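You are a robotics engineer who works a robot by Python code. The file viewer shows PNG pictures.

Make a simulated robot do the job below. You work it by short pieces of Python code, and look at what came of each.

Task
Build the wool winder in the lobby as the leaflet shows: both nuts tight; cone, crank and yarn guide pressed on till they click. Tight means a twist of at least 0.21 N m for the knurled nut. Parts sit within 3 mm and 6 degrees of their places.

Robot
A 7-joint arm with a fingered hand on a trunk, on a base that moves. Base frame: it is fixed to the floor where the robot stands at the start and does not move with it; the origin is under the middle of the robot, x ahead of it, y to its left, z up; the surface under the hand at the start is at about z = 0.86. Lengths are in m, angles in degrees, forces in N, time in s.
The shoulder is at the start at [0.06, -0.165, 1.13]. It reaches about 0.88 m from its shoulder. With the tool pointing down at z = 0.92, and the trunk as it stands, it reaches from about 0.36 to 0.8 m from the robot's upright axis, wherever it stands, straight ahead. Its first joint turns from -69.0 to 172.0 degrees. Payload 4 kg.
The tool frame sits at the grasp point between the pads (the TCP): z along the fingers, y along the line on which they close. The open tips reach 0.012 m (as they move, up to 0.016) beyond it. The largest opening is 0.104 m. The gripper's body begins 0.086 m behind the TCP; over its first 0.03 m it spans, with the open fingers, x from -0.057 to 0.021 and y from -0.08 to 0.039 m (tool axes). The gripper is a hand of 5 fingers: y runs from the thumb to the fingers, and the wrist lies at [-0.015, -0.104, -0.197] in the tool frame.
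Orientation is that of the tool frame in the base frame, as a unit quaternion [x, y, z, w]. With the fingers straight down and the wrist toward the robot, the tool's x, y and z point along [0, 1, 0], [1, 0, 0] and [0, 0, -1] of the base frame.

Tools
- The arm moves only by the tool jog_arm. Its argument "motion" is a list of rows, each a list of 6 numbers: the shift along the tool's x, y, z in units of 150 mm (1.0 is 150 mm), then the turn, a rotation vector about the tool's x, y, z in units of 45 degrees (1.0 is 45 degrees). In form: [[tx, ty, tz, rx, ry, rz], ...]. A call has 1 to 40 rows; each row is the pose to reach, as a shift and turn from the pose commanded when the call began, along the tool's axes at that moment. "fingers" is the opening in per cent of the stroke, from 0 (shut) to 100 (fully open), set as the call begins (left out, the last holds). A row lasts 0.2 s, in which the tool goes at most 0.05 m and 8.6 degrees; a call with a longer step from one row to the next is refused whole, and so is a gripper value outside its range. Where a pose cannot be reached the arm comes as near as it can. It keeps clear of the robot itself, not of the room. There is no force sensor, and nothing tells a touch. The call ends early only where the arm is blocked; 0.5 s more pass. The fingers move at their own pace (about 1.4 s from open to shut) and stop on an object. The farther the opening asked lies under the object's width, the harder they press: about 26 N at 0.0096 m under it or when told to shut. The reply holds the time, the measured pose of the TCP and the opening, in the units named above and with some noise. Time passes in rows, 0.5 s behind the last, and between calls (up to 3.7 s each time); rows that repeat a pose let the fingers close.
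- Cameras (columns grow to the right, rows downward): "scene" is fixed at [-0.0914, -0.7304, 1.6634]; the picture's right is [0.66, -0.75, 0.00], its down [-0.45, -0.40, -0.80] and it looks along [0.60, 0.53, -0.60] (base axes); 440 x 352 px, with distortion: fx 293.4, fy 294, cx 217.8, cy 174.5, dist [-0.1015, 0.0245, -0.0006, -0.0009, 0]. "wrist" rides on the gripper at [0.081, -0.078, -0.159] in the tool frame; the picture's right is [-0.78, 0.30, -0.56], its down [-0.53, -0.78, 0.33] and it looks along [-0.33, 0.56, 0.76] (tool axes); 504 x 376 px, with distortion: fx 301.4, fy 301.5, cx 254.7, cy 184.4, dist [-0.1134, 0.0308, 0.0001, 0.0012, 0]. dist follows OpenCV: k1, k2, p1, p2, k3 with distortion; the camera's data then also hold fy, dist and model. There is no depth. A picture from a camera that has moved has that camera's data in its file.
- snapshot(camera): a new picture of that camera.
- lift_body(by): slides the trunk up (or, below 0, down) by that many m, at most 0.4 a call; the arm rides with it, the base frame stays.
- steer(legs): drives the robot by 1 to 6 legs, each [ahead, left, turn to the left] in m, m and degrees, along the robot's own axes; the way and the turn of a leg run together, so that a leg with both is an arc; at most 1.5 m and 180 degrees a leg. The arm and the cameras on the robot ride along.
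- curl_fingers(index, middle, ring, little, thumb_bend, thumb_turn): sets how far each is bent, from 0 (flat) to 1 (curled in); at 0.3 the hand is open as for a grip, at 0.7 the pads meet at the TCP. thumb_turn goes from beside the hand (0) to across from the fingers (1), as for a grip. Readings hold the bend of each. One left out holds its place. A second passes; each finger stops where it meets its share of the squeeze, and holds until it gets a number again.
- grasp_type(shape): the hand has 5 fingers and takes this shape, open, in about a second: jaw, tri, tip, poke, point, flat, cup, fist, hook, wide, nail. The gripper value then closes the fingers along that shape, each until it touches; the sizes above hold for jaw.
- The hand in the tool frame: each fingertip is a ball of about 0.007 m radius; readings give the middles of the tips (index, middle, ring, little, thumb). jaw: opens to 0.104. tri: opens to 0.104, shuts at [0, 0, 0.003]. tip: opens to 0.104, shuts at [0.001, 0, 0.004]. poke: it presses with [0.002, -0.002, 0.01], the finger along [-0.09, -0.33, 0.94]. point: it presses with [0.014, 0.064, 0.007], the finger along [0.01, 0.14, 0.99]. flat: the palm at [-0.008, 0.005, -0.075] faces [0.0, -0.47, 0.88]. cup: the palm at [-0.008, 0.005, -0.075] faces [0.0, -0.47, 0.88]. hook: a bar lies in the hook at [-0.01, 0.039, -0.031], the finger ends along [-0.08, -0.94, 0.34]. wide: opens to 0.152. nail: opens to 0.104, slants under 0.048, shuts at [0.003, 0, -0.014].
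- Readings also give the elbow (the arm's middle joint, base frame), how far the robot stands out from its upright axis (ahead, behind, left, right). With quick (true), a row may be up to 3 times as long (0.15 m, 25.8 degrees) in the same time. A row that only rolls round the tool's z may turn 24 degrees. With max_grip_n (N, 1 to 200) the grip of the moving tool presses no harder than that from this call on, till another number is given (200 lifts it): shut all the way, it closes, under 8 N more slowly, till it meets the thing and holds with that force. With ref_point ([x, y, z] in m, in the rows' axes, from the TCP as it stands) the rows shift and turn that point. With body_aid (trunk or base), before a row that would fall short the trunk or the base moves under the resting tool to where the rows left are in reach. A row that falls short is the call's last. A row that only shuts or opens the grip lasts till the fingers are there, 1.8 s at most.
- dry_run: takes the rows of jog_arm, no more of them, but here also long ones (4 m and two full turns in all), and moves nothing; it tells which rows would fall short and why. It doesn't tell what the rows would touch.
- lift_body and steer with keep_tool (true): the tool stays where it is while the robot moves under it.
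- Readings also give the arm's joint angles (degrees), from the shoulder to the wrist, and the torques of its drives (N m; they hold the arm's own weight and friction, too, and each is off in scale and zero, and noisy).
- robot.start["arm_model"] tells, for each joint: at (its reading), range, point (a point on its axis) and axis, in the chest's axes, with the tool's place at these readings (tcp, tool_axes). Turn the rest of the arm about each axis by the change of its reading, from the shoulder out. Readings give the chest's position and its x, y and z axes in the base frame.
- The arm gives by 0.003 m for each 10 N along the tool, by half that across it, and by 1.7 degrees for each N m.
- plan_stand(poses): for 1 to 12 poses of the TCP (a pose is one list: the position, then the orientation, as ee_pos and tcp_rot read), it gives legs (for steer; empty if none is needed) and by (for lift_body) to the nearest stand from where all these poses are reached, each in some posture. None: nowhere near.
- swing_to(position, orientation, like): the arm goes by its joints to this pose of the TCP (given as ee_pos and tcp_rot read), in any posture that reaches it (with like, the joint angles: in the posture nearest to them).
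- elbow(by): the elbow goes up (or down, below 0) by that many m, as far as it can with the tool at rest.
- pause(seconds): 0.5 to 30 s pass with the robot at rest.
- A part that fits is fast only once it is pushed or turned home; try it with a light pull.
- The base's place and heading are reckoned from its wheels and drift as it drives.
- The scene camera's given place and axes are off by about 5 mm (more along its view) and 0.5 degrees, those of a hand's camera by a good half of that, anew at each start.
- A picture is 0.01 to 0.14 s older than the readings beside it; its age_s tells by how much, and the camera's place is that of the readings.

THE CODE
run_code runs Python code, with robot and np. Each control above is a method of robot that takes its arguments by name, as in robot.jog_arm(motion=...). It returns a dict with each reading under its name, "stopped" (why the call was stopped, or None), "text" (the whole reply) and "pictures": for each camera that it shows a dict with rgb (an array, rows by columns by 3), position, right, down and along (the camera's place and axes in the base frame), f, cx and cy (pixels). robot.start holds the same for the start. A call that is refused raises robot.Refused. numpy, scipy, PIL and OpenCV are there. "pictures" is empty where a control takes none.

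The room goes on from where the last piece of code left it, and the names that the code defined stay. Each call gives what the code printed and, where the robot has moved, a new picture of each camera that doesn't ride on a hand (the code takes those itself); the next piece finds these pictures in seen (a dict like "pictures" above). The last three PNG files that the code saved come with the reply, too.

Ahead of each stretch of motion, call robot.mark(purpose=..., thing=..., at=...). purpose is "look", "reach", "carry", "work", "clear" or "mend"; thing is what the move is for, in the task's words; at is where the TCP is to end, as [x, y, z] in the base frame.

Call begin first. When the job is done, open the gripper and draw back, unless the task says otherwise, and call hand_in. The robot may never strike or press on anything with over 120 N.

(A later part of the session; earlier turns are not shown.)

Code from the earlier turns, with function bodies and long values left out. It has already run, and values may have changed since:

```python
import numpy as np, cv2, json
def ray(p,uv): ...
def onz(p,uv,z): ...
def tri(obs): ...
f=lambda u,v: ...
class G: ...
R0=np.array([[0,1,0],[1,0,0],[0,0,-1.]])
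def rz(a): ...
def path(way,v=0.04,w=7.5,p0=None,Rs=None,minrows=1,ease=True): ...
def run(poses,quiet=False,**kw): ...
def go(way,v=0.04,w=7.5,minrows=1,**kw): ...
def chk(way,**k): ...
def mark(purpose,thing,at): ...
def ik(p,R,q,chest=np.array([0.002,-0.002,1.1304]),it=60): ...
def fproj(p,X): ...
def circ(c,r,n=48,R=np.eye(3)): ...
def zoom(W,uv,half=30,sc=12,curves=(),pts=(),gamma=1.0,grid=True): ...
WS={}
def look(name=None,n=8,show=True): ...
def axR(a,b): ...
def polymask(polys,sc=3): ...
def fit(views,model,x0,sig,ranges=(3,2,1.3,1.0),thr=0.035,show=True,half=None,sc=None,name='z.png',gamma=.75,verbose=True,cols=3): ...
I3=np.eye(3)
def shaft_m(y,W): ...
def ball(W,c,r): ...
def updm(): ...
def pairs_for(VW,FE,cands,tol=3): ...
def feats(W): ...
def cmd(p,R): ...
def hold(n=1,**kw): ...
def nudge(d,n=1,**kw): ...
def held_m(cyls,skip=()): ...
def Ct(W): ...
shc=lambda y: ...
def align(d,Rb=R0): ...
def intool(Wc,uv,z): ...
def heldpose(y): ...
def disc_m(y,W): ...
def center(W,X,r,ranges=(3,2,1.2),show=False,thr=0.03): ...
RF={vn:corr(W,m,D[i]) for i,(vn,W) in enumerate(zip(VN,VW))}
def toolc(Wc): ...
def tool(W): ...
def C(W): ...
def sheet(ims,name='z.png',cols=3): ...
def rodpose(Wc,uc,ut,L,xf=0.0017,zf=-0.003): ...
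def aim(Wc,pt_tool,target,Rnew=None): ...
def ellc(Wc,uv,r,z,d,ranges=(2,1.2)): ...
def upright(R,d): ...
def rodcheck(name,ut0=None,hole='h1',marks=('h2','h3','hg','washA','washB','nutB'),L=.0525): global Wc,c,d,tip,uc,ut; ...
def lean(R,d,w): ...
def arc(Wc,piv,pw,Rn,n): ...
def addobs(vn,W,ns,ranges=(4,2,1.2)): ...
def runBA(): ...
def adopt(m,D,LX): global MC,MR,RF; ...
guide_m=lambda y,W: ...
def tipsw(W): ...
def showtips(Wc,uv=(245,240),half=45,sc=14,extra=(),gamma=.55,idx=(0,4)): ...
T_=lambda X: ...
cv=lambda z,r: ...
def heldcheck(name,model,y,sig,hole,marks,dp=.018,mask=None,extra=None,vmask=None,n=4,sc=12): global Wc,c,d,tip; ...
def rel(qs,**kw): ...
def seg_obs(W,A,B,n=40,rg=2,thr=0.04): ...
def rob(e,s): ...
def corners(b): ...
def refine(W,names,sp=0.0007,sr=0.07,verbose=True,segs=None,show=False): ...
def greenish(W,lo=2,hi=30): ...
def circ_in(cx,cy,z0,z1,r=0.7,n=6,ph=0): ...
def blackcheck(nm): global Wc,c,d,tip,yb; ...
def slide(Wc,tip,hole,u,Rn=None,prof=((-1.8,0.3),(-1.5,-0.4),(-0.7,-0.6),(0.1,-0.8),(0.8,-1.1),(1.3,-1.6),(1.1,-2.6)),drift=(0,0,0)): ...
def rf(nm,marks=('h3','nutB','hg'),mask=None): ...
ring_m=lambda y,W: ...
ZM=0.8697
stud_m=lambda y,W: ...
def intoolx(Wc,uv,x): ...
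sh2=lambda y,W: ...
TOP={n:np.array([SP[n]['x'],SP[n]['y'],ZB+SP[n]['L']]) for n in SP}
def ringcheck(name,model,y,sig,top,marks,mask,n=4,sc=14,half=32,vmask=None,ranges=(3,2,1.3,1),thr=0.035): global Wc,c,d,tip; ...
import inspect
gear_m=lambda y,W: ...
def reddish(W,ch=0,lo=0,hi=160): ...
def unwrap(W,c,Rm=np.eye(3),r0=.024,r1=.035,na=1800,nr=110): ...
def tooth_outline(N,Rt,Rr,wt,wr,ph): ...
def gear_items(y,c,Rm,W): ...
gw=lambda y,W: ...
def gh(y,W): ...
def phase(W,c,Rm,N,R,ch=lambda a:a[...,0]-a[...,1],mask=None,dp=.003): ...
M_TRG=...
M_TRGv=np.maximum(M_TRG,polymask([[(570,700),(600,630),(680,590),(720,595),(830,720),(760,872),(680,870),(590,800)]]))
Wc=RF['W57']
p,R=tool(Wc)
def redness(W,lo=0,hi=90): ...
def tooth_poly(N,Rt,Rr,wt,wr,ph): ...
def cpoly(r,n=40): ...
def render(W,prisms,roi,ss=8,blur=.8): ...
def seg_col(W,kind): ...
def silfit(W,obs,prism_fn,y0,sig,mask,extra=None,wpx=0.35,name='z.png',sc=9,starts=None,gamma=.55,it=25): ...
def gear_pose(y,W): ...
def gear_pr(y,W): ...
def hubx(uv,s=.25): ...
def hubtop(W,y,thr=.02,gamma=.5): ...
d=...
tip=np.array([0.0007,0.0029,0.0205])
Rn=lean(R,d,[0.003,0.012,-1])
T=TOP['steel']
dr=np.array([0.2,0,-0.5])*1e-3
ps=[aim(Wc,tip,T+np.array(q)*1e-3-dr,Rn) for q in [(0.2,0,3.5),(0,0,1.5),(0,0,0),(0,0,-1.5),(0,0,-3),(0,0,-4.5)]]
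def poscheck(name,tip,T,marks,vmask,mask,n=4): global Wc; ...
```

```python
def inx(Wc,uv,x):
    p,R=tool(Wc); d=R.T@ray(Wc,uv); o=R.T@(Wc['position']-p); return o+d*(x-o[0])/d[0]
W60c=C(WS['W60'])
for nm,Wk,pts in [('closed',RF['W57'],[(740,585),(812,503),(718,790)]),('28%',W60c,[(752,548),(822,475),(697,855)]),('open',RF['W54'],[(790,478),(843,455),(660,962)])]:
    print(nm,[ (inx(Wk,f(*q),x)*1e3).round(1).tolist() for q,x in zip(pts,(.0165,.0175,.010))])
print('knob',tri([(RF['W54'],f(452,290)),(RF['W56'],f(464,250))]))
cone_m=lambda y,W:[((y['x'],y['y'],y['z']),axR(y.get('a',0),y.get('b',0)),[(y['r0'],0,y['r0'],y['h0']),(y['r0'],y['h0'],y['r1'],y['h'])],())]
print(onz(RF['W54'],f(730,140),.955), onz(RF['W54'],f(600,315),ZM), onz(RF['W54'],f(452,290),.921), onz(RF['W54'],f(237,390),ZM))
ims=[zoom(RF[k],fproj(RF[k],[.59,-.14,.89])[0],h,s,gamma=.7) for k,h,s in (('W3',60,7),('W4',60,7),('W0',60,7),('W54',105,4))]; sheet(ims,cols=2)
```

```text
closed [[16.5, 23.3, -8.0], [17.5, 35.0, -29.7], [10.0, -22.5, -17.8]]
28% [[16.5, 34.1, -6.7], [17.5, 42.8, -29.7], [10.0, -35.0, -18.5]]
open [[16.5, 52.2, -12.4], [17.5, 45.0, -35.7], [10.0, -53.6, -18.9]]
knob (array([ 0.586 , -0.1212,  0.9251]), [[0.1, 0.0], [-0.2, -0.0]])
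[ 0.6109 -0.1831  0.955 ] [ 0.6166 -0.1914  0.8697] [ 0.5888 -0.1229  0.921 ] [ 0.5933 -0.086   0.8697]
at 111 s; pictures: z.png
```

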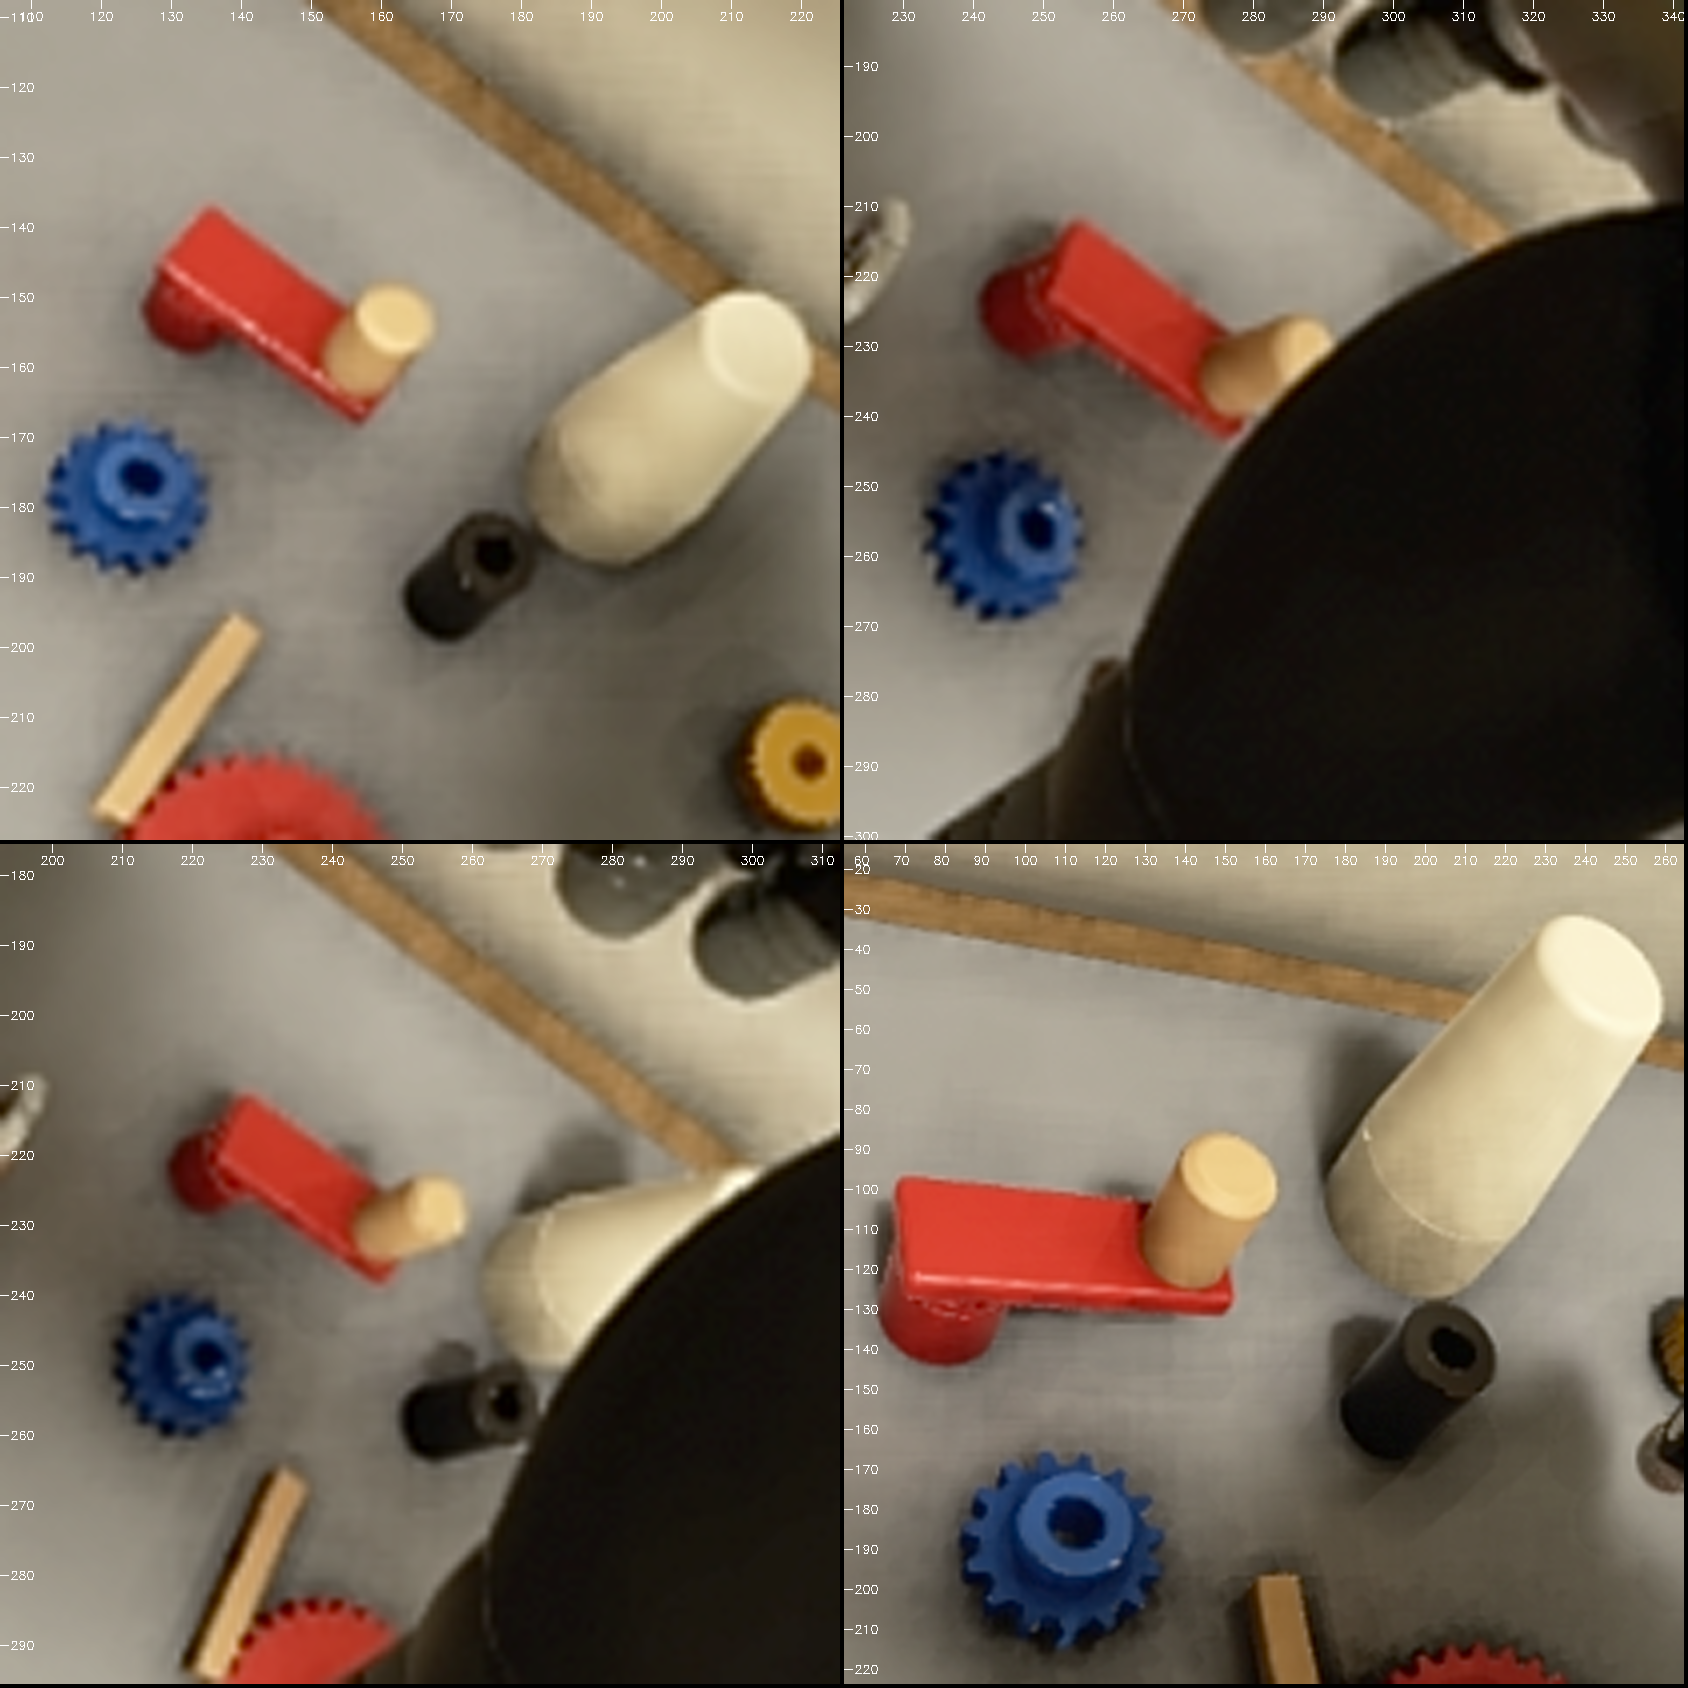

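```python
V3=[RF['W3'],RF['W54'],RF['W56']]
X,e=tri([(RF['W54'],f(730,140)),(RF['W3'],(213.5,157))]); print('cone top',X,e)
Xk,e=tri([(RF['W54'],f(452,290)),(RF['W3'],(161.8,153.3))]); print('knob',Xk,e)
yc=fit(V3,cone_m,dict(x=X[0],y=X[1],z=ZM,r0=.02,h0=.02,r1=.013,h=X[2]-ZM),dict(x=.003,y=.003,r0=.002,h0=.004,r1=.002,h=.003),ranges=(5,3,2,1.3,1),name=None,sc=5); ims=G.ims[:2]
yk=fit(V3,ring_m,dict(x=Xk[0],y=Xk[1],z=Xk[2]-.025,r=.008,h=.025,ri=0),dict(x=.002,y=.002,z=.003,r=.001,h=.003),ranges=(3,2,1.3,1),name=None,sc=10); ims+=G.ims[:2]
hub_m=lambda y,W:[((y['x'],y['y'],ZM),I3,[(y['r'],0,y['r'],.016)],('0t',))]
yh=fit(V3+[RF['W4']],hub_m,dict(x=.592,y=-.0855,r=.011),dict(x=.002,y=.002,r=.001),ranges=(3,2,1.3,1),name=None,sc=10); ims+=G.ims[:2]
sheet(ims)
for nm,a,b in [('far hub end',(69.5,97.5),(135.8,137.3)),('near hub end',(72,122),(128.8,145)),('near knob end',(151,125),(157.5,166.5))]:
    print(nm,tri([(RF['W54'],a),(RF['W3'],b)]))
```

```text
cone top [ 0.6137 -0.1858  0.9524] [[-0.0, -0.1], [-0.0, 0.0]]
knob [ 0.5876 -0.122   0.923 ] [[-0.0, -0.2], [-0.0, 0.1]]
x=613.36(0.09) y=-186.04(0.09) r0=20.07(0.04) h0=24.30(0.15) r1=13.24(0.07) h=83.49(0.12) n [188, 179, 171] rms 0.3
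x=586.91(0.24) y=-121.49(0.14) z=901.01(0.41) r=7.57(0.05) h=23.44(0.21) n [94, 75, 60] rms 0.45
x=591.67(0.10) y=-85.57(0.05) r=9.63(0.06) n [51, 52, 51, 44] rms 0.37
far hub end (array([ 0.5989, -0.0784,  0.9017]), [[0.0, 0.0], [0.0, -0.0]])
near hub end (array([ 0.58  , -0.0772,  0.9044]), [[0.0, 0.1], [0.0, -0.0]])
near knob end (array([ 0.5798, -0.1282,  0.8985]), [[0.0, 0.6], [0.2, -0.2]])
at 111 s; pictures: z.png
```

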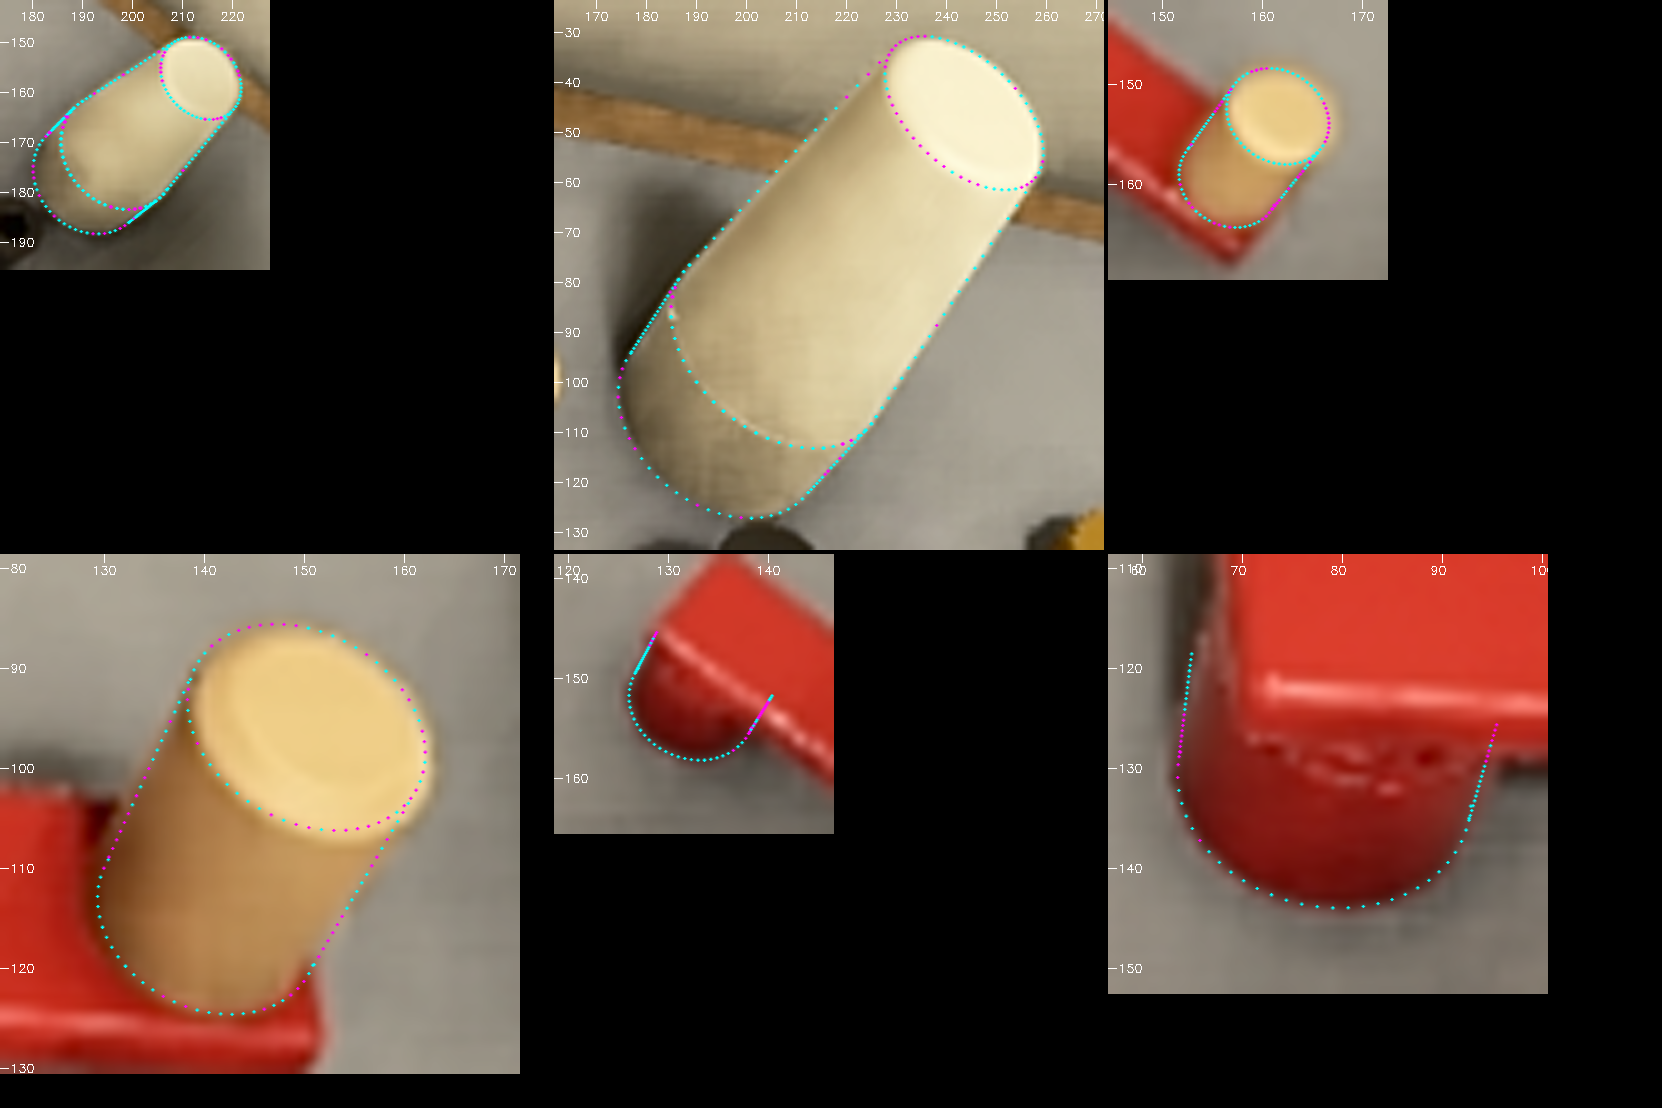

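```python
def handpts(gap=24,shape='tri'):
    """spheres (x,y,z,r) mm in the tool frame, rough"""
    t=(gap-14)/18.; S=[]
    def cap(a,b,ra,rb,n=6):
        for s in np.linspace(0,1,n): S.append([*(np.array(a)*(1-s)+np.array(b)*s),ra*(1-s)+rb*s])
    ty=12+9.5*t; dy=min(23.3+10.8*t,ty+12); py=min(35+7.8*t,47)
    for x,e in ((8.4,0),(-8.7,2)):
        if shape!='tri' and x<0:
            cap((x,27,-72),(x,20,-30),10,9); cap((x,20,-30),(x,-2,-35),9,8); continue
        cap((x,ty,4),(x,dy,-7),7,8); cap((x,dy,-7),(x,py+e,-30),8,9); cap((x,py+e,-30),(x,28,-72),9,11)
    for x in (-26,-42):
        cap((x,27,-76),(x,18,-38),10,9); cap((x,18,-38),(x+2,-4,-45),9,8); cap((x+2,-4,-45),(x+2,-5,-62),8,7)
    hy=-11.5-11*t; iy=-22.5-12.5*t
    cap((0,hy,3),(0,iy,-18),8,10); cap((0,iy,-18),(0,iy-8,-52),10,13); cap((0,iy-8,-52),(-5,-35,-100),14,22)
    for x in (-45,-20,5): cap((x,20,-88),(x,-55,-135),16,22)
    cap((-15,-60,-140),(-15,-104,-197),35,42)
    cap((81,-78,-159),(88,-92,-178),22,26); cap((88,-92,-178),(20,-90,-170),15,15)
    return np.array(S)*1e-3
OB=dict(knob=((.5872,-.1217),.008,.924),crankhub=((.5905,-.0856),.0125,.903),crankmid=((.589,-.104),.011,.903),crankend=((.587,-.121),.012,.903),
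        guide=((.5257,-.0088),.0065,.967),guidering=((.5257,-.0088),.013,.989),spA=((.5658,-.167),.010,.902),cone=((.6134,-.186),.017,.9535),
        studN=((.4095,-.3702),.004,.945),studF=((.6057,-.382),.004,.945),steel=((.463,-.3732),.004,.9457),black=((.5072,-.3759),.004,.929),brass=((.5518,-.3789),.004,.9595))
def clear(p,R,S,skip=(),n=3):
    P=np.array(p)+S[:,:3]@R.T; out=[]
    for k,(c,r,top) in OB.items():
        if k in skip: continue
        dr=np.hypot(P[:,0]-c[0],P[:,1]-c[1])-r; dz=P[:,2]-top
        dd=np.where((dr>0)|(dz>0),np.hypot(np.maximum(dr,0),np.maximum(dz,0)),np.maximum(dr,dz))-S[:,3]; out.append((round(dd.min()*1e3,1),k))
    def box(lo,hi): return (np.linalg.norm(np.maximum(np.maximum(np.array(lo)-P,P-np.array(hi)),0),axis=1)-S[:,3]).min()
    out.append((round(box([.555,-.315,1.16],[.72,.13,1.5])*1e3,1),'shelf')); out.append((round(box([.60,-.63,1.15],[.72,-.35,1.6])*1e3,1),'shelf2')); out.append((round((.68-P[:,0]-S[:,3]).min()*1e3,1),'wall'))
    return sorted([(float(a),b) for a,b in out])[:n]
for yaw in range(-100,70,10):
    print(yaw,clear([.54465,-.0979,.8885],rz(yaw)@R0,handpts(26)))
```

```text
-100 [(6.7, 'wall'), (8.4, 'guidering'), (18.4, 'crankend')]
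-90 [(7.8, 'guidering'), (14.4, 'crankend'), (17.5, 'spA')]
-80 [(9.2, 'crankend'), (9.4, 'guidering'), (13.0, 'knob')]
-70 [(3.3, 'crankend'), (6.3, 'knob'), (12.9, 'crankmid')]
-60 [(-2.1, 'crankend'), (-0.4, 'knob'), (8.1, 'crankmid')]
-50 [(-6.6, 'knob'), (-5.7, 'crankend'), (2.4, 'crankmid')]
-40 [(-9.3, 'knob'), (-6.4, 'crankend'), (-3.3, 'crankmid')]
-30 [(-6.7, 'crankmid'), (-5.6, 'knob'), (-4.3, 'crankend')]
-20 [(-11.0, 'knob'), (-7.7, 'crankmid'), (-6.6, 'crankend')]
-10 [(-8.7, 'knob'), (-6.6, 'crankend'), (-6.2, 'crankmid')]
0 [(-7.3, 'crankmid'), (-6.7, 'crankhub'), (-3.9, 'crankend')]
10 [(-8.1, 'crankmid'), (-6.3, 'crankhub'), (1.3, 'crankend')]
20 [(-6.6, 'crankhub'), (-5.8, 'crankmid'), (-1.8, 'knob')]
30 [(-7.1, 'crankhub'), (-6.5, 'knob'), (-0.5, 'crankmid')]
40 [(-6.5, 'knob'), (-6.2, 'crankhub'), (5.4, 'crankmid')]
50 [(-5.4, 'knob'), (-1.8, 'crankhub'), (10.6, 'crankmid')]
60 [(-2.3, 'knob'), (4.1, 'crankhub'), (14.5, 'crankmid')]
at 111 s; pictures: none, as the robot has not moved
```

```python
G.off=np.array([-0.8,2.0,0.8])*1e-3
Y=lambda a:rz(a)@R0
gpB=np.array([0,0.0025,0.0]); RB=Y(-82)
pb=np.array([.54465,-.0979,.8885])-RB@gpB
way1=[(G.p+[0,0,0.025],G.R),(G.p+[0.001,0.002,0.052],G.R)]
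way2=[cmd([0.475,-0.32,0.966],Y(-47)),cmd([0.515,-0.21,0.945],Y(-68)),cmd(pb+[-0.004,-0.03,0.04],Y(-80)),cmd(pb+[0,0,0.022],RB)]
r=chk(way1+way2+[cmd(pb,RB)])
def pathclear(way,S,skip=(),**k):
    worst={}
    for p_,R_ in path(way,v=0.008,w=2,**k):
        for a,b in clear(p_+G.off,R_,S,skip,n=6): worst[b]=min(worst.get(b,1e9),a)
    print(sorted([(a,b) for b,a in worst.items()])[:7])
pathclear(way1+way2+[cmd(pb,RB)],handpts(30))
for j in robot.start['arm_model']['joints'] if 'joints' in robot.start['arm_model'] else []: print(j['range'])
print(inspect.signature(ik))
```

```text
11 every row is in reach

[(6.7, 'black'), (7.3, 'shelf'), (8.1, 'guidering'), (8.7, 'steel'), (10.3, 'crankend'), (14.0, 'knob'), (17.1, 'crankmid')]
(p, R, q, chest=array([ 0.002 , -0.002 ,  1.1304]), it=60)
at 111 s; pictures: scene
```

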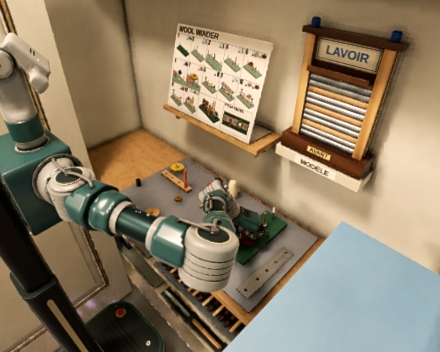

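```python
way2=[cmd([0.473,-0.32,0.964],Y(-47)),cmd([0.505,-0.215,0.937],Y(-66)),cmd(pb+[-0.006,-0.03,0.036],Y(-80)),cmd(pb+[0,0,0.022],RB)]
pathclear(way1+way2,handpts(30))
go(way1,v=0.03)
mark('reach','blue gear',pb)
go(way2,v=0.04)
```

```text
[(6.7, 'black'), (8.7, 'steel'), (13.1, 'crankend'), (14.3, 'knob'), (17.1, 'spA'), (17.4, 'crankmid'), (18.9, 'shelf')]
t 112.4 stop None pos [ 0.463  -0.3714  0.9655] err mm [-0.   0.   2.6] rot [-0.1 -0.  -0.2] gap 0.0282 q [94.5, 81.4, -109.2, 122.9, 43.4, -77.6, 92.7]
t 114.9 stop None pos [ 0.5441 -0.0983  0.9091] err mm [-1.  -0.9 -0.6] rot [-0.3 -0.1  0. ] gap 0.0291 q [85.4, 21.8, -104.7, 89.4, 67.7, -106.3, 150.9]
at 115 s; pictures: scene
```

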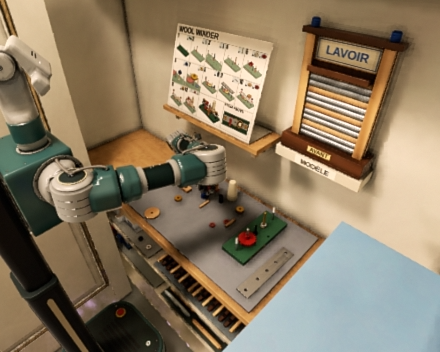

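```python
W=look('W61',n=6)
```

```text
tool [ 0.5434 -0.0951  0.9089] off mm [-1.71  2.28 -0.79] rot [-0.05 -0.06  0.03]
at 115 s; pictures: w.png
```

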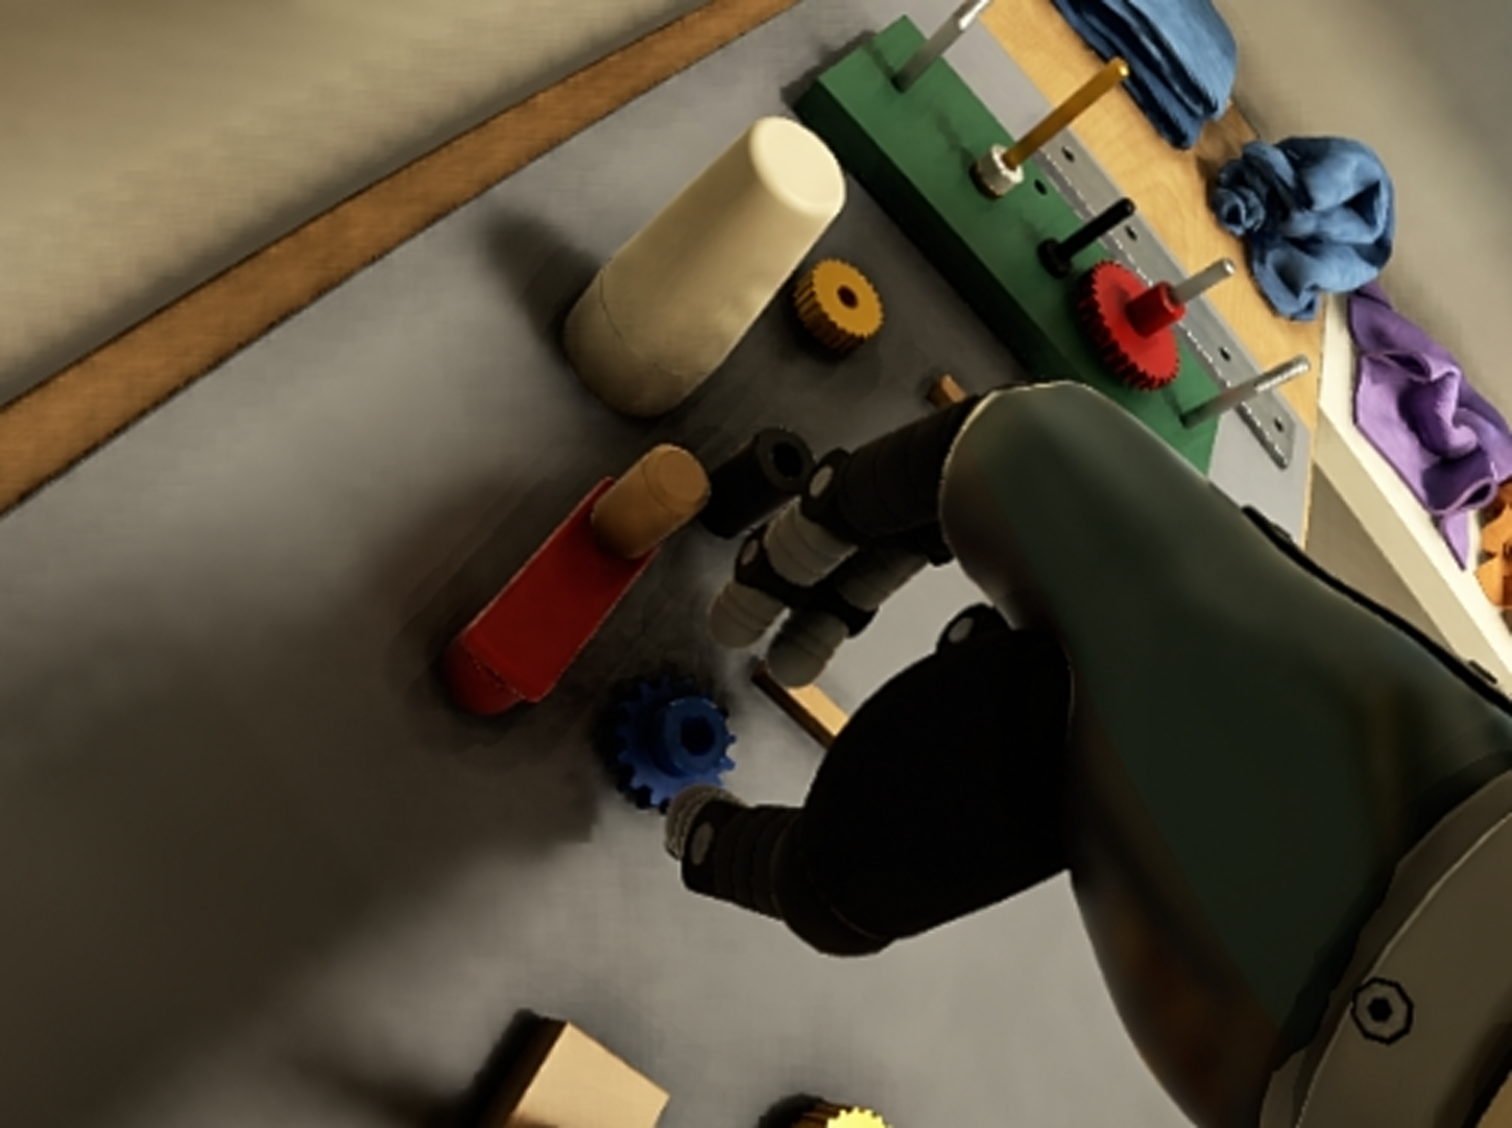

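```python
M_TR28=polymask([[(705,620),(730,580),(740,540),(800,495),(812,458),(845,447),(975,395),(1070,378),(1512,700),(1512,1128),(1190,1128),(1075,880),(890,945),(840,960),(785,925),(682,890),(660,830),(675,788),(720,782),(800,805),(830,730),(935,650),(960,605),(990,600),(950,565),(925,570),(865,630),(825,680),(780,688),(765,645),(725,650)]])
W['mask']=M_TR28; Wc=refine(W,['blue','nutB','hg']); Wc['mask']=M_TR28; RF['W61']=Wc; p,R=tool(Wc); print((p-G.p)*1e3)
gp=np.array([0,0.002,0.0108]); tg=np.array([.54465,-.0979,.878])
pf,Rf=aim(Wc,gp,tg-np.array([0,0,0.4e-3]),RB)
go([(pf,Rf)],v=0.006,fingers=22,max_grip_n=7)
W=look('W62',n=4,show=False); W['mask']=M_TR28; Wc=refine(W,['blue','nutB','hg']); p,R=tool(Wc)
print('face centre in tool',R.T@(tg-p)*1e3, 'off',(p-G.p)*1e3); print(np.round(G.last['fingertips'],4))
sheet([showtips(Wc,(245,238),45,12,[(circ([.54465,-.0979,.8864],.009),(255,0,255))],idx=(0,1,4))])
```

```text
refine d [ 1.14 -0.5  -0.11 -0.07  0.02 -0.06] sd [0.25 0.17 0.38] {'blue': [-0.1, -0.1], 'nutB': [-0.5, 0.4], 'hg': [-0.2, -0.2]} [(26, 0.08), (34, 0.13), (26, 0.04), (20, -0.16)]
[-0.7109  1.6555 -0.7674]
t 116.1 stop None pos [ 0.543  -0.0968  0.8894] err mm [-2.1  0.8  0.2] rot [-0.3 -0.1  0. ] gap 0.0227 q [83.4, 21.1, -105.3, 88.1, 66.2, -104.9, 151.2]
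tool [ 0.5431 -0.0957  0.8901] off mm [-1.94  1.83  0.93] rot [-0.15  0.01  0.08]
refine d [ 1.31  0.84 -0.75 -0.02  0.06 -0.09] sd [0.26 0.18 0.37] {'blue': [-0.3, -0.1], 'nutB': [-0.7, 0.4], 'hg': [-0.1, -0.1]} [(36, 0.08), (12, 0.1), (19, 0.06), (28, -0.18)]
face centre in tool [ 0.0846  3.0902 11.4441] off [-0.9259  2.7316  0.2754]
[[ 0.0084  0.0186  0.0037]
 [-0.0088  0.0183  0.0036]
 [-0.0253 -0.007  -0.0552]
 [-0.0365 -0.0083 -0.0618]
 [-0.0003 -0.0189  0.003 ]]
at 116 s; pictures: scene, z.png
```

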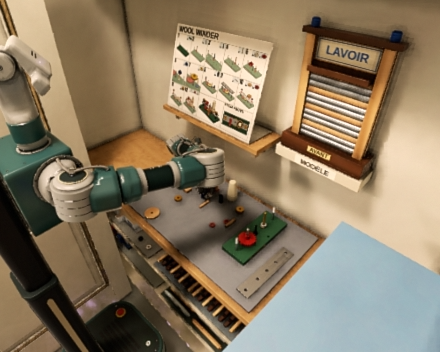

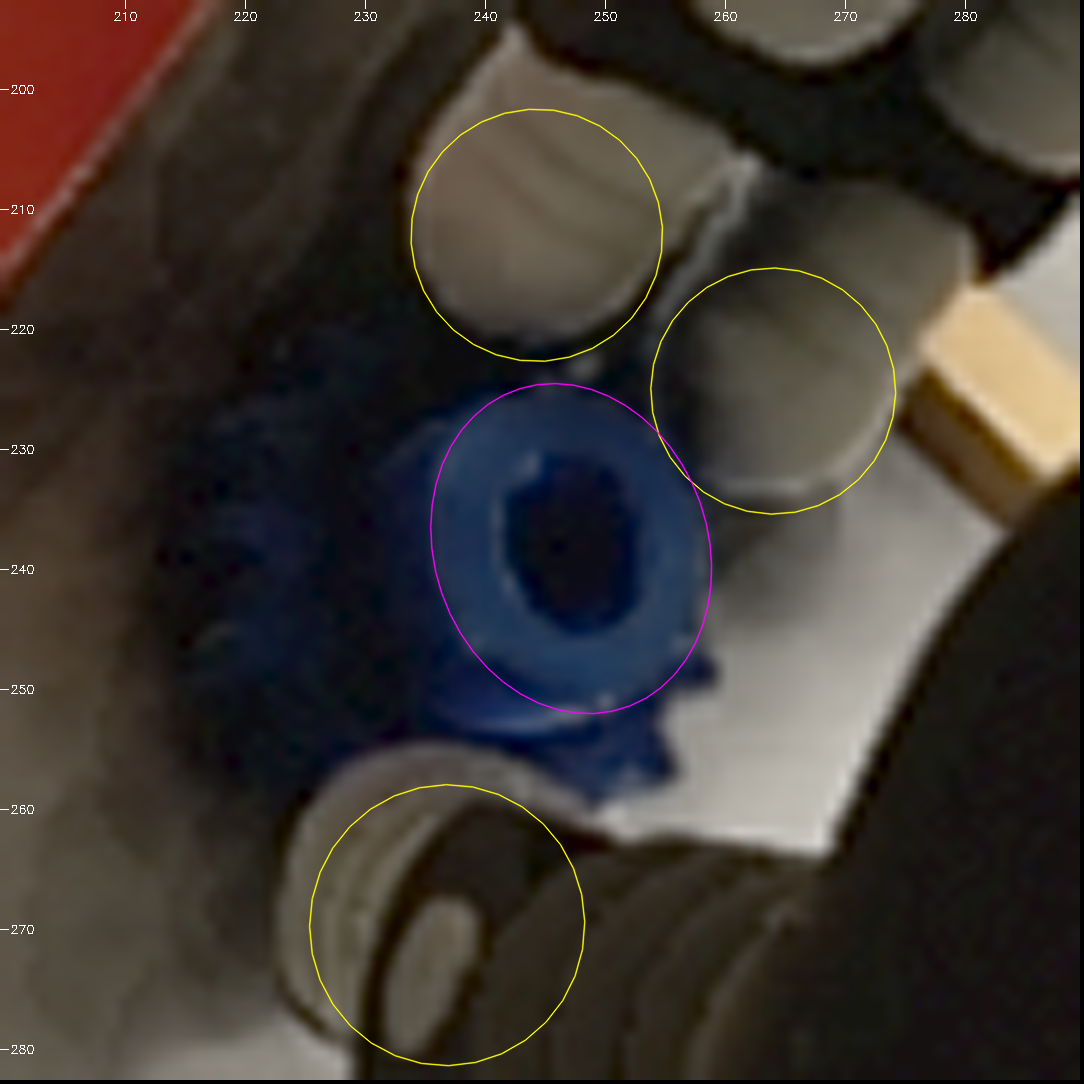

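```python
run([(G.p+[0,-0.0005,-0.0014],G.R)]*3,fingers=7,max_grip_n=8); print(np.round(G.last['fingertips'],4))
mark('carry','blue gear',TOP['brass']+[0,0,-0.04])
go([(G.p+[0,0,0.02],G.R)],v=0.01); print(np.round(G.last['fingertips'],4))
W=look('W63',n=4,show=False); sheet([zoom(C(W),(245,238),45,12,gamma=.5)])
```

```text
t 117.2 stop None pos [ 0.545  -0.0981  0.8887] err mm [-0.1 -0.   0.9] rot [-0.5 -0.1  0.1] gap 0.0145 q [83.8, 20.8, -106.2, 87.7, 66.6, -104.2, 151.3]
[[ 0.0078  0.0128  0.0045]
 [-0.0094  0.0124  0.0019]
 [-0.0244 -0.0072 -0.0584]
 [-0.0367 -0.008  -0.0649]
 [ 0.0001 -0.013   0.0022]]
t 118.6 stop None pos [ 0.5436 -0.0984  0.9072] err mm [-1.5 -0.3 -0.6] rot [-0.2  0.1  0.1] gap 0.0127 q [85.3, 21.7, -105.0, 89.3, 67.6, -105.9, 150.9]
[[ 0.0086  0.0117  0.005 ]
 [-0.0091  0.0132  0.003 ]
 [-0.0242 -0.0042 -0.0645]
 [-0.0373 -0.0062 -0.0701]
 [ 0.0001 -0.0129  0.0022]]
tool [ 0.5445 -0.0958  0.9086] off mm [-0.59  2.26  0.87] rot [ 0.   -0.02  0.06]
at 119 s; pictures: scene, z.png
```

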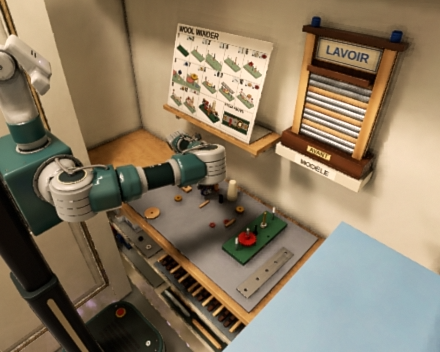

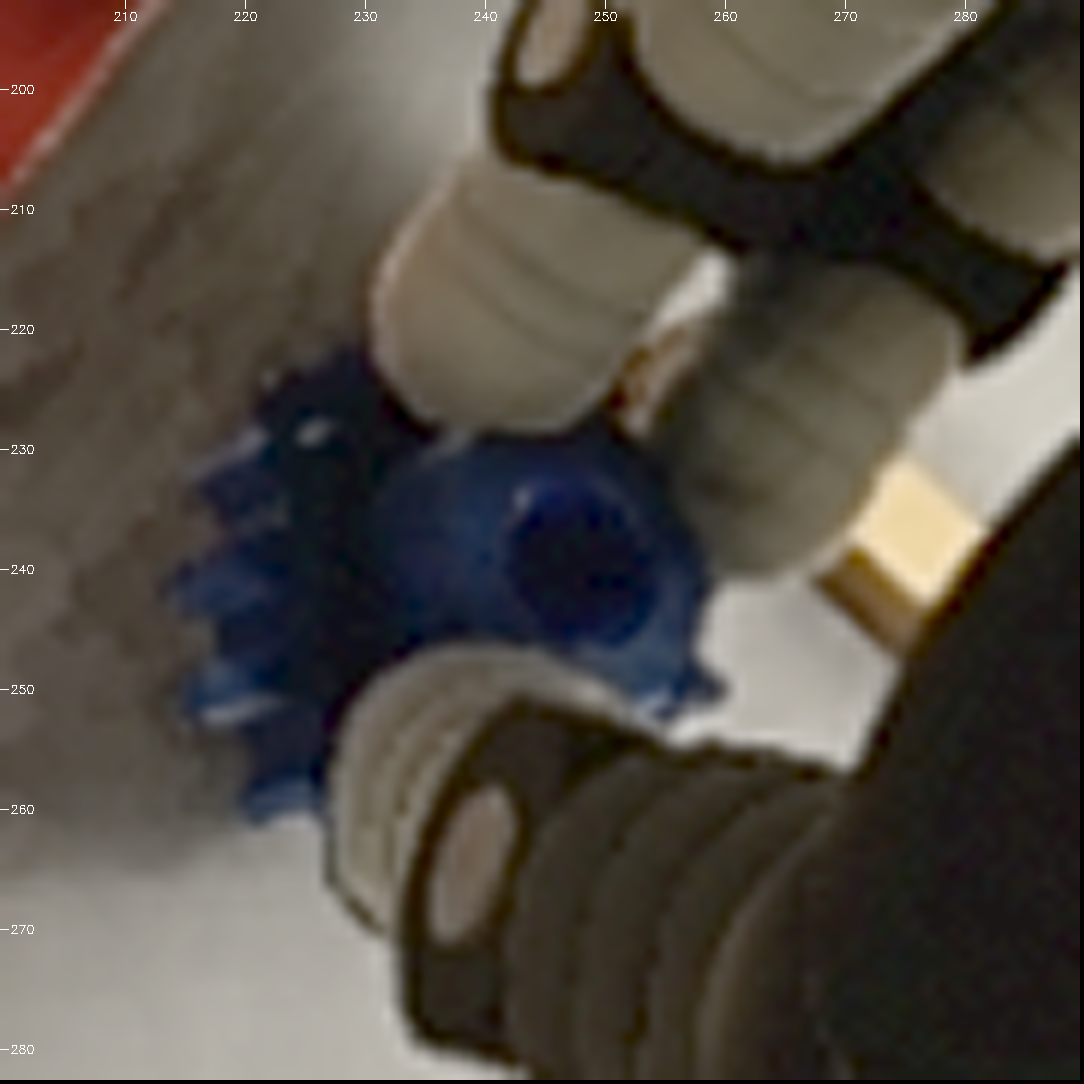

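```python
for yaw in (-10,-20,-30,-36,-42,-50):
    print(yaw,clear([.5518,-.3789,.985],Y(yaw),handpts(14),skip=('brass',),n=2),clear([.550,-.3775,.919],Y(yaw),handpts(24),skip=('brass',),n=3))
G.off=np.array([-1.0,2.0,1.2])*1e-3
tipb=np.array([0,0.002,0.019]); RT=Y(-32); pt=TOP['brass']+[0,0,0.005]-RT@tipb
way=[cmd([0.541,-0.112,0.932],Y(-80)),cmd([0.515,-0.20,0.945],Y(-62)),cmd([0.52,-0.30,0.975],Y(-38)),cmd(pt+[-0.006,0.018,0.005],RT),cmd(pt,RT)]
pathclear(way,np.vstack([handpts(14),[[0,.002,.012,.017]]])); r=chk(way)
```

```text
-10 [(44.9, 'studF'), (45.9, 'shelf')] [(3.0, 'black'), (4.2, 'studF'), (38.6, 'steel')]
-20 [(29.3, 'shelf'), (44.0, 'studF')] [(3.6, 'studF'), (5.6, 'black'), (40.7, 'steel')]
-30 [(11.1, 'shelf'), (43.6, 'studF')] [(6.7, 'studF'), (9.4, 'black'), (44.2, 'steel')]
-36 [(-0.9, 'shelf'), (43.5, 'studF')] [(9.8, 'studF'), (12.1, 'black'), (42.8, 'shelf')]
-42 [(-13.6, 'shelf'), (43.5, 'studF')] [(13.4, 'studF'), (14.8, 'black'), (38.6, 'shelf')]
-50 [(-26.0, 'shelf'), (43.7, 'studF')] [(18.5, 'black'), (18.6, 'studF'), (37.0, 'shelf')]
[(-5.1, 'brass'), (9.0, 'shelf'), (15.2, 'knob'), (16.6, 'crankend'), (17.1, 'crankmid'), (19.2, 'crankhub'), (22.7, 'spA')]
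10 every row is in reach
at 119 s; pictures: scene
```

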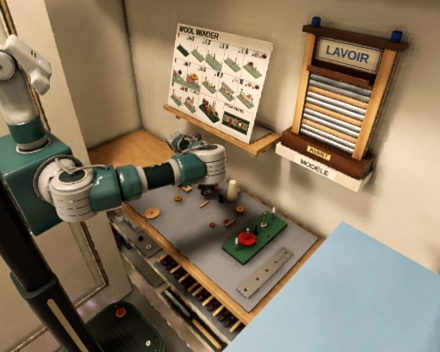

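```python
RT=Y(-28); pt=TOP['brass']+[0,0,0.005]-RT@tipb
way=[cmd([0.541,-0.112,0.932],Y(-80)),cmd([0.515,-0.20,0.945],Y(-62)),cmd([0.52,-0.30,0.977],Y(-35)),cmd(pt+[-0.007,0.02,0.005],RT),cmd(pt,RT)]
pathclear(way,handpts(14)); go(way,v=0.04)
```

```text
[(9.8, 'shelf'), (14.8, 'brass'), (15.2, 'knob'), (16.5, 'crankend'), (18.3, 'crankmid'), (24.6, 'crankhub'), (26.2, 'guidering')]
t 121.1 stop None pos [ 0.55   -0.3798  0.9839] err mm [-1.   0.2  1.7] rot [-0.4  0.2  0.1] gap 0.0113 q [98.6, 73.8, -109.9, 106.0, 53.1, -62.9, 72.1]
at 121 s; pictures: scene
```

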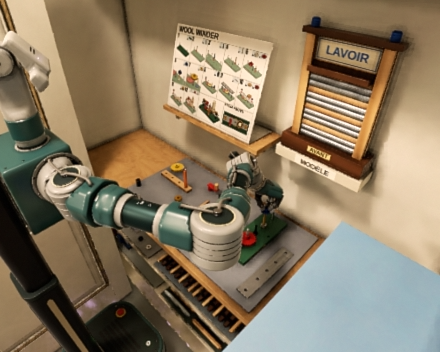

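```python
W=look('W64',n=6)
```

```text
tool [ 0.5491 -0.3779  0.9846] off mm [-1.88  2.1   2.42] rot [-0.33  0.34  0.19]
at 121 s; pictures: w.png
```

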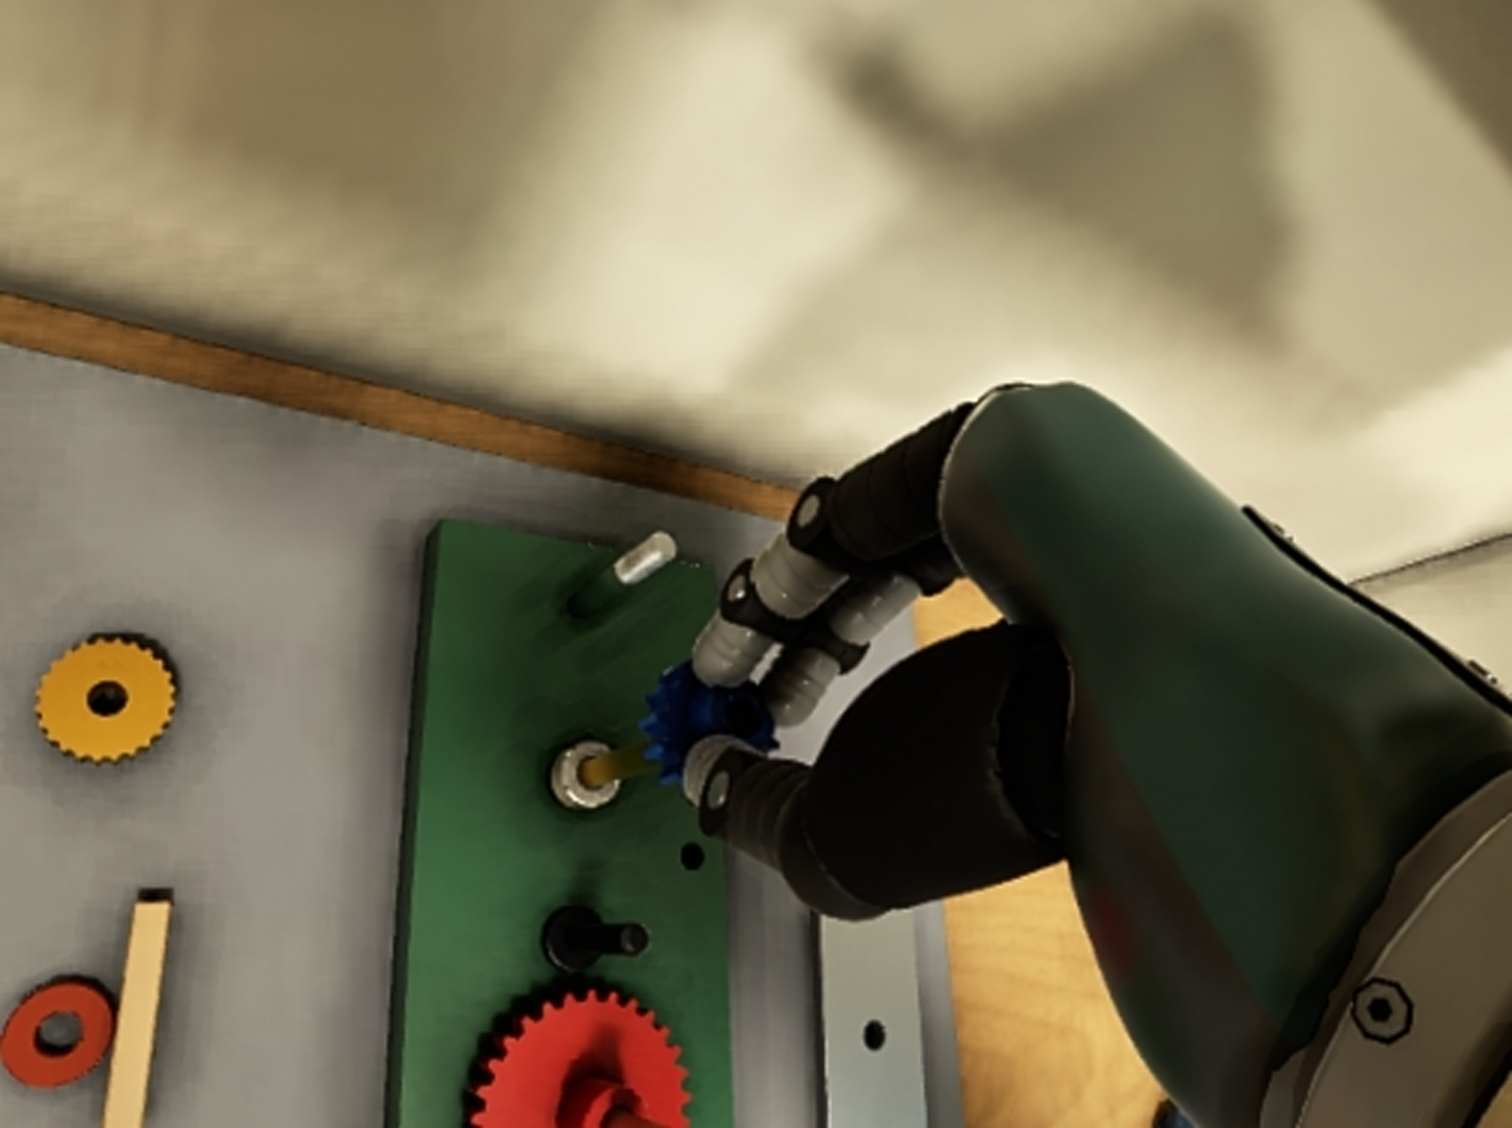

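```python
M_TRB=polymask([[(692,665),(698,635),(720,605),(730,565),(788,520),(803,480),(835,474),(975,398),(1070,378),(1512,700),(1512,1128),(1190,1128),(1075,865),(850,925),(790,895),(770,868),(700,835),(682,785),(688,745),(720,732),(760,752),(815,765),(840,720),(900,660),(1000,620),(950,575),(915,595),(865,650),(830,690),(800,722),(778,722),(760,690),(745,680),(715,686)]])
M_TRBv=np.maximum(M_TRB,polymask([[(635,740),(650,680),(700,650),(785,730),(700,800),(655,790)]]))
W['mask']=M_TRBv; Wc=refine(W,['nutB','hg']); Wc['mask']=M_TRB; RF['W64']=Wc; p,R=tool(Wc)
Wq=RF['W54']; gb=dict(x=.54465,y=-.09788,z=ZM,a=0,b=0,N=15,R=.0167,dp=.0026,wt=.0008,wr=.002,t=.0075,r=.009,h=.0164,ri=.0045,ph=0); u=hubtop(Wq,gb)
gb=silfit(Wq,seg_col(Wq,'blue'),gear_pr,gb,dict(x=.001,y=.001,ph=.2,R=.001,dp=.001,wt=.0005,wr=.0005,t=.001),0*M_TRB,hubx(u),name=None,starts=[{'ph':v} for v in (-.14,0,.14)]); ims=G.ims[:1]
y0=dict(gb,held=True,x=0.0,y=.0025,z=.0187,a=0,b=0,ph=0.0); u=hubtop(Wc,y0,thr=.012,gamma=.4); ims+=G.ims
yg=silfit(Wc,seg_col(Wc,'blue'),gear_pr,y0,dict(x=.001,y=.001,z=.0004,a=.06,b=.06,ph=.2,R=.0004),M_TRB,hubx(u),starts=[{'ph':v} for v in (-.14,0,.14)],name=None,sc=12,gamma=.45); ims+=G.ims; sheet(ims,cols=2)
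c,d=heldpose(yg); tip=c; print('bore-top',(p+R@tip-TOP['brass'])*1e3,'dir',R@d,'off',(p-G.p)*1e3)
```

```text
refine d [ 1.22  0.33 -0.29  0.03 -0.03 -0.03] sd [0.31 0.29 0.27] {'nutB': [-0.0, -0.3], 'hg': [0.0, -0.0]} [(26, -0.04), (21, 0.35), (10, -0.02)]
x=0.15(0.06) y=0.04(0.06) ri=4.53(0.06) n [92] rms 0.34
x=544.85(0.09) y=-97.83(0.08) ph=34.95(5.78) R=16.04(0.11) dp=2.12(0.21) wt=1.08(0.15) wr=1.80(0.24) t=7.38(0.46) cost 48.1
x=0.28(0.12) y=0.42(0.15) ri=4.48(0.09) n [37] rms 0.37
x=1.31(0.20) y=1.97(0.25) z=19.06(0.28) a=14.09(17.73) b=-64.10(16.76) ph=22.31(14.90) R=15.54(0.12) cost 121.3
bore-top [0.8418 1.6264 5.8054] dir [ 0.0112  0.0598 -0.9981] off [-0.6298  2.5139  2.0797]
at 121 s; pictures: z.png
```

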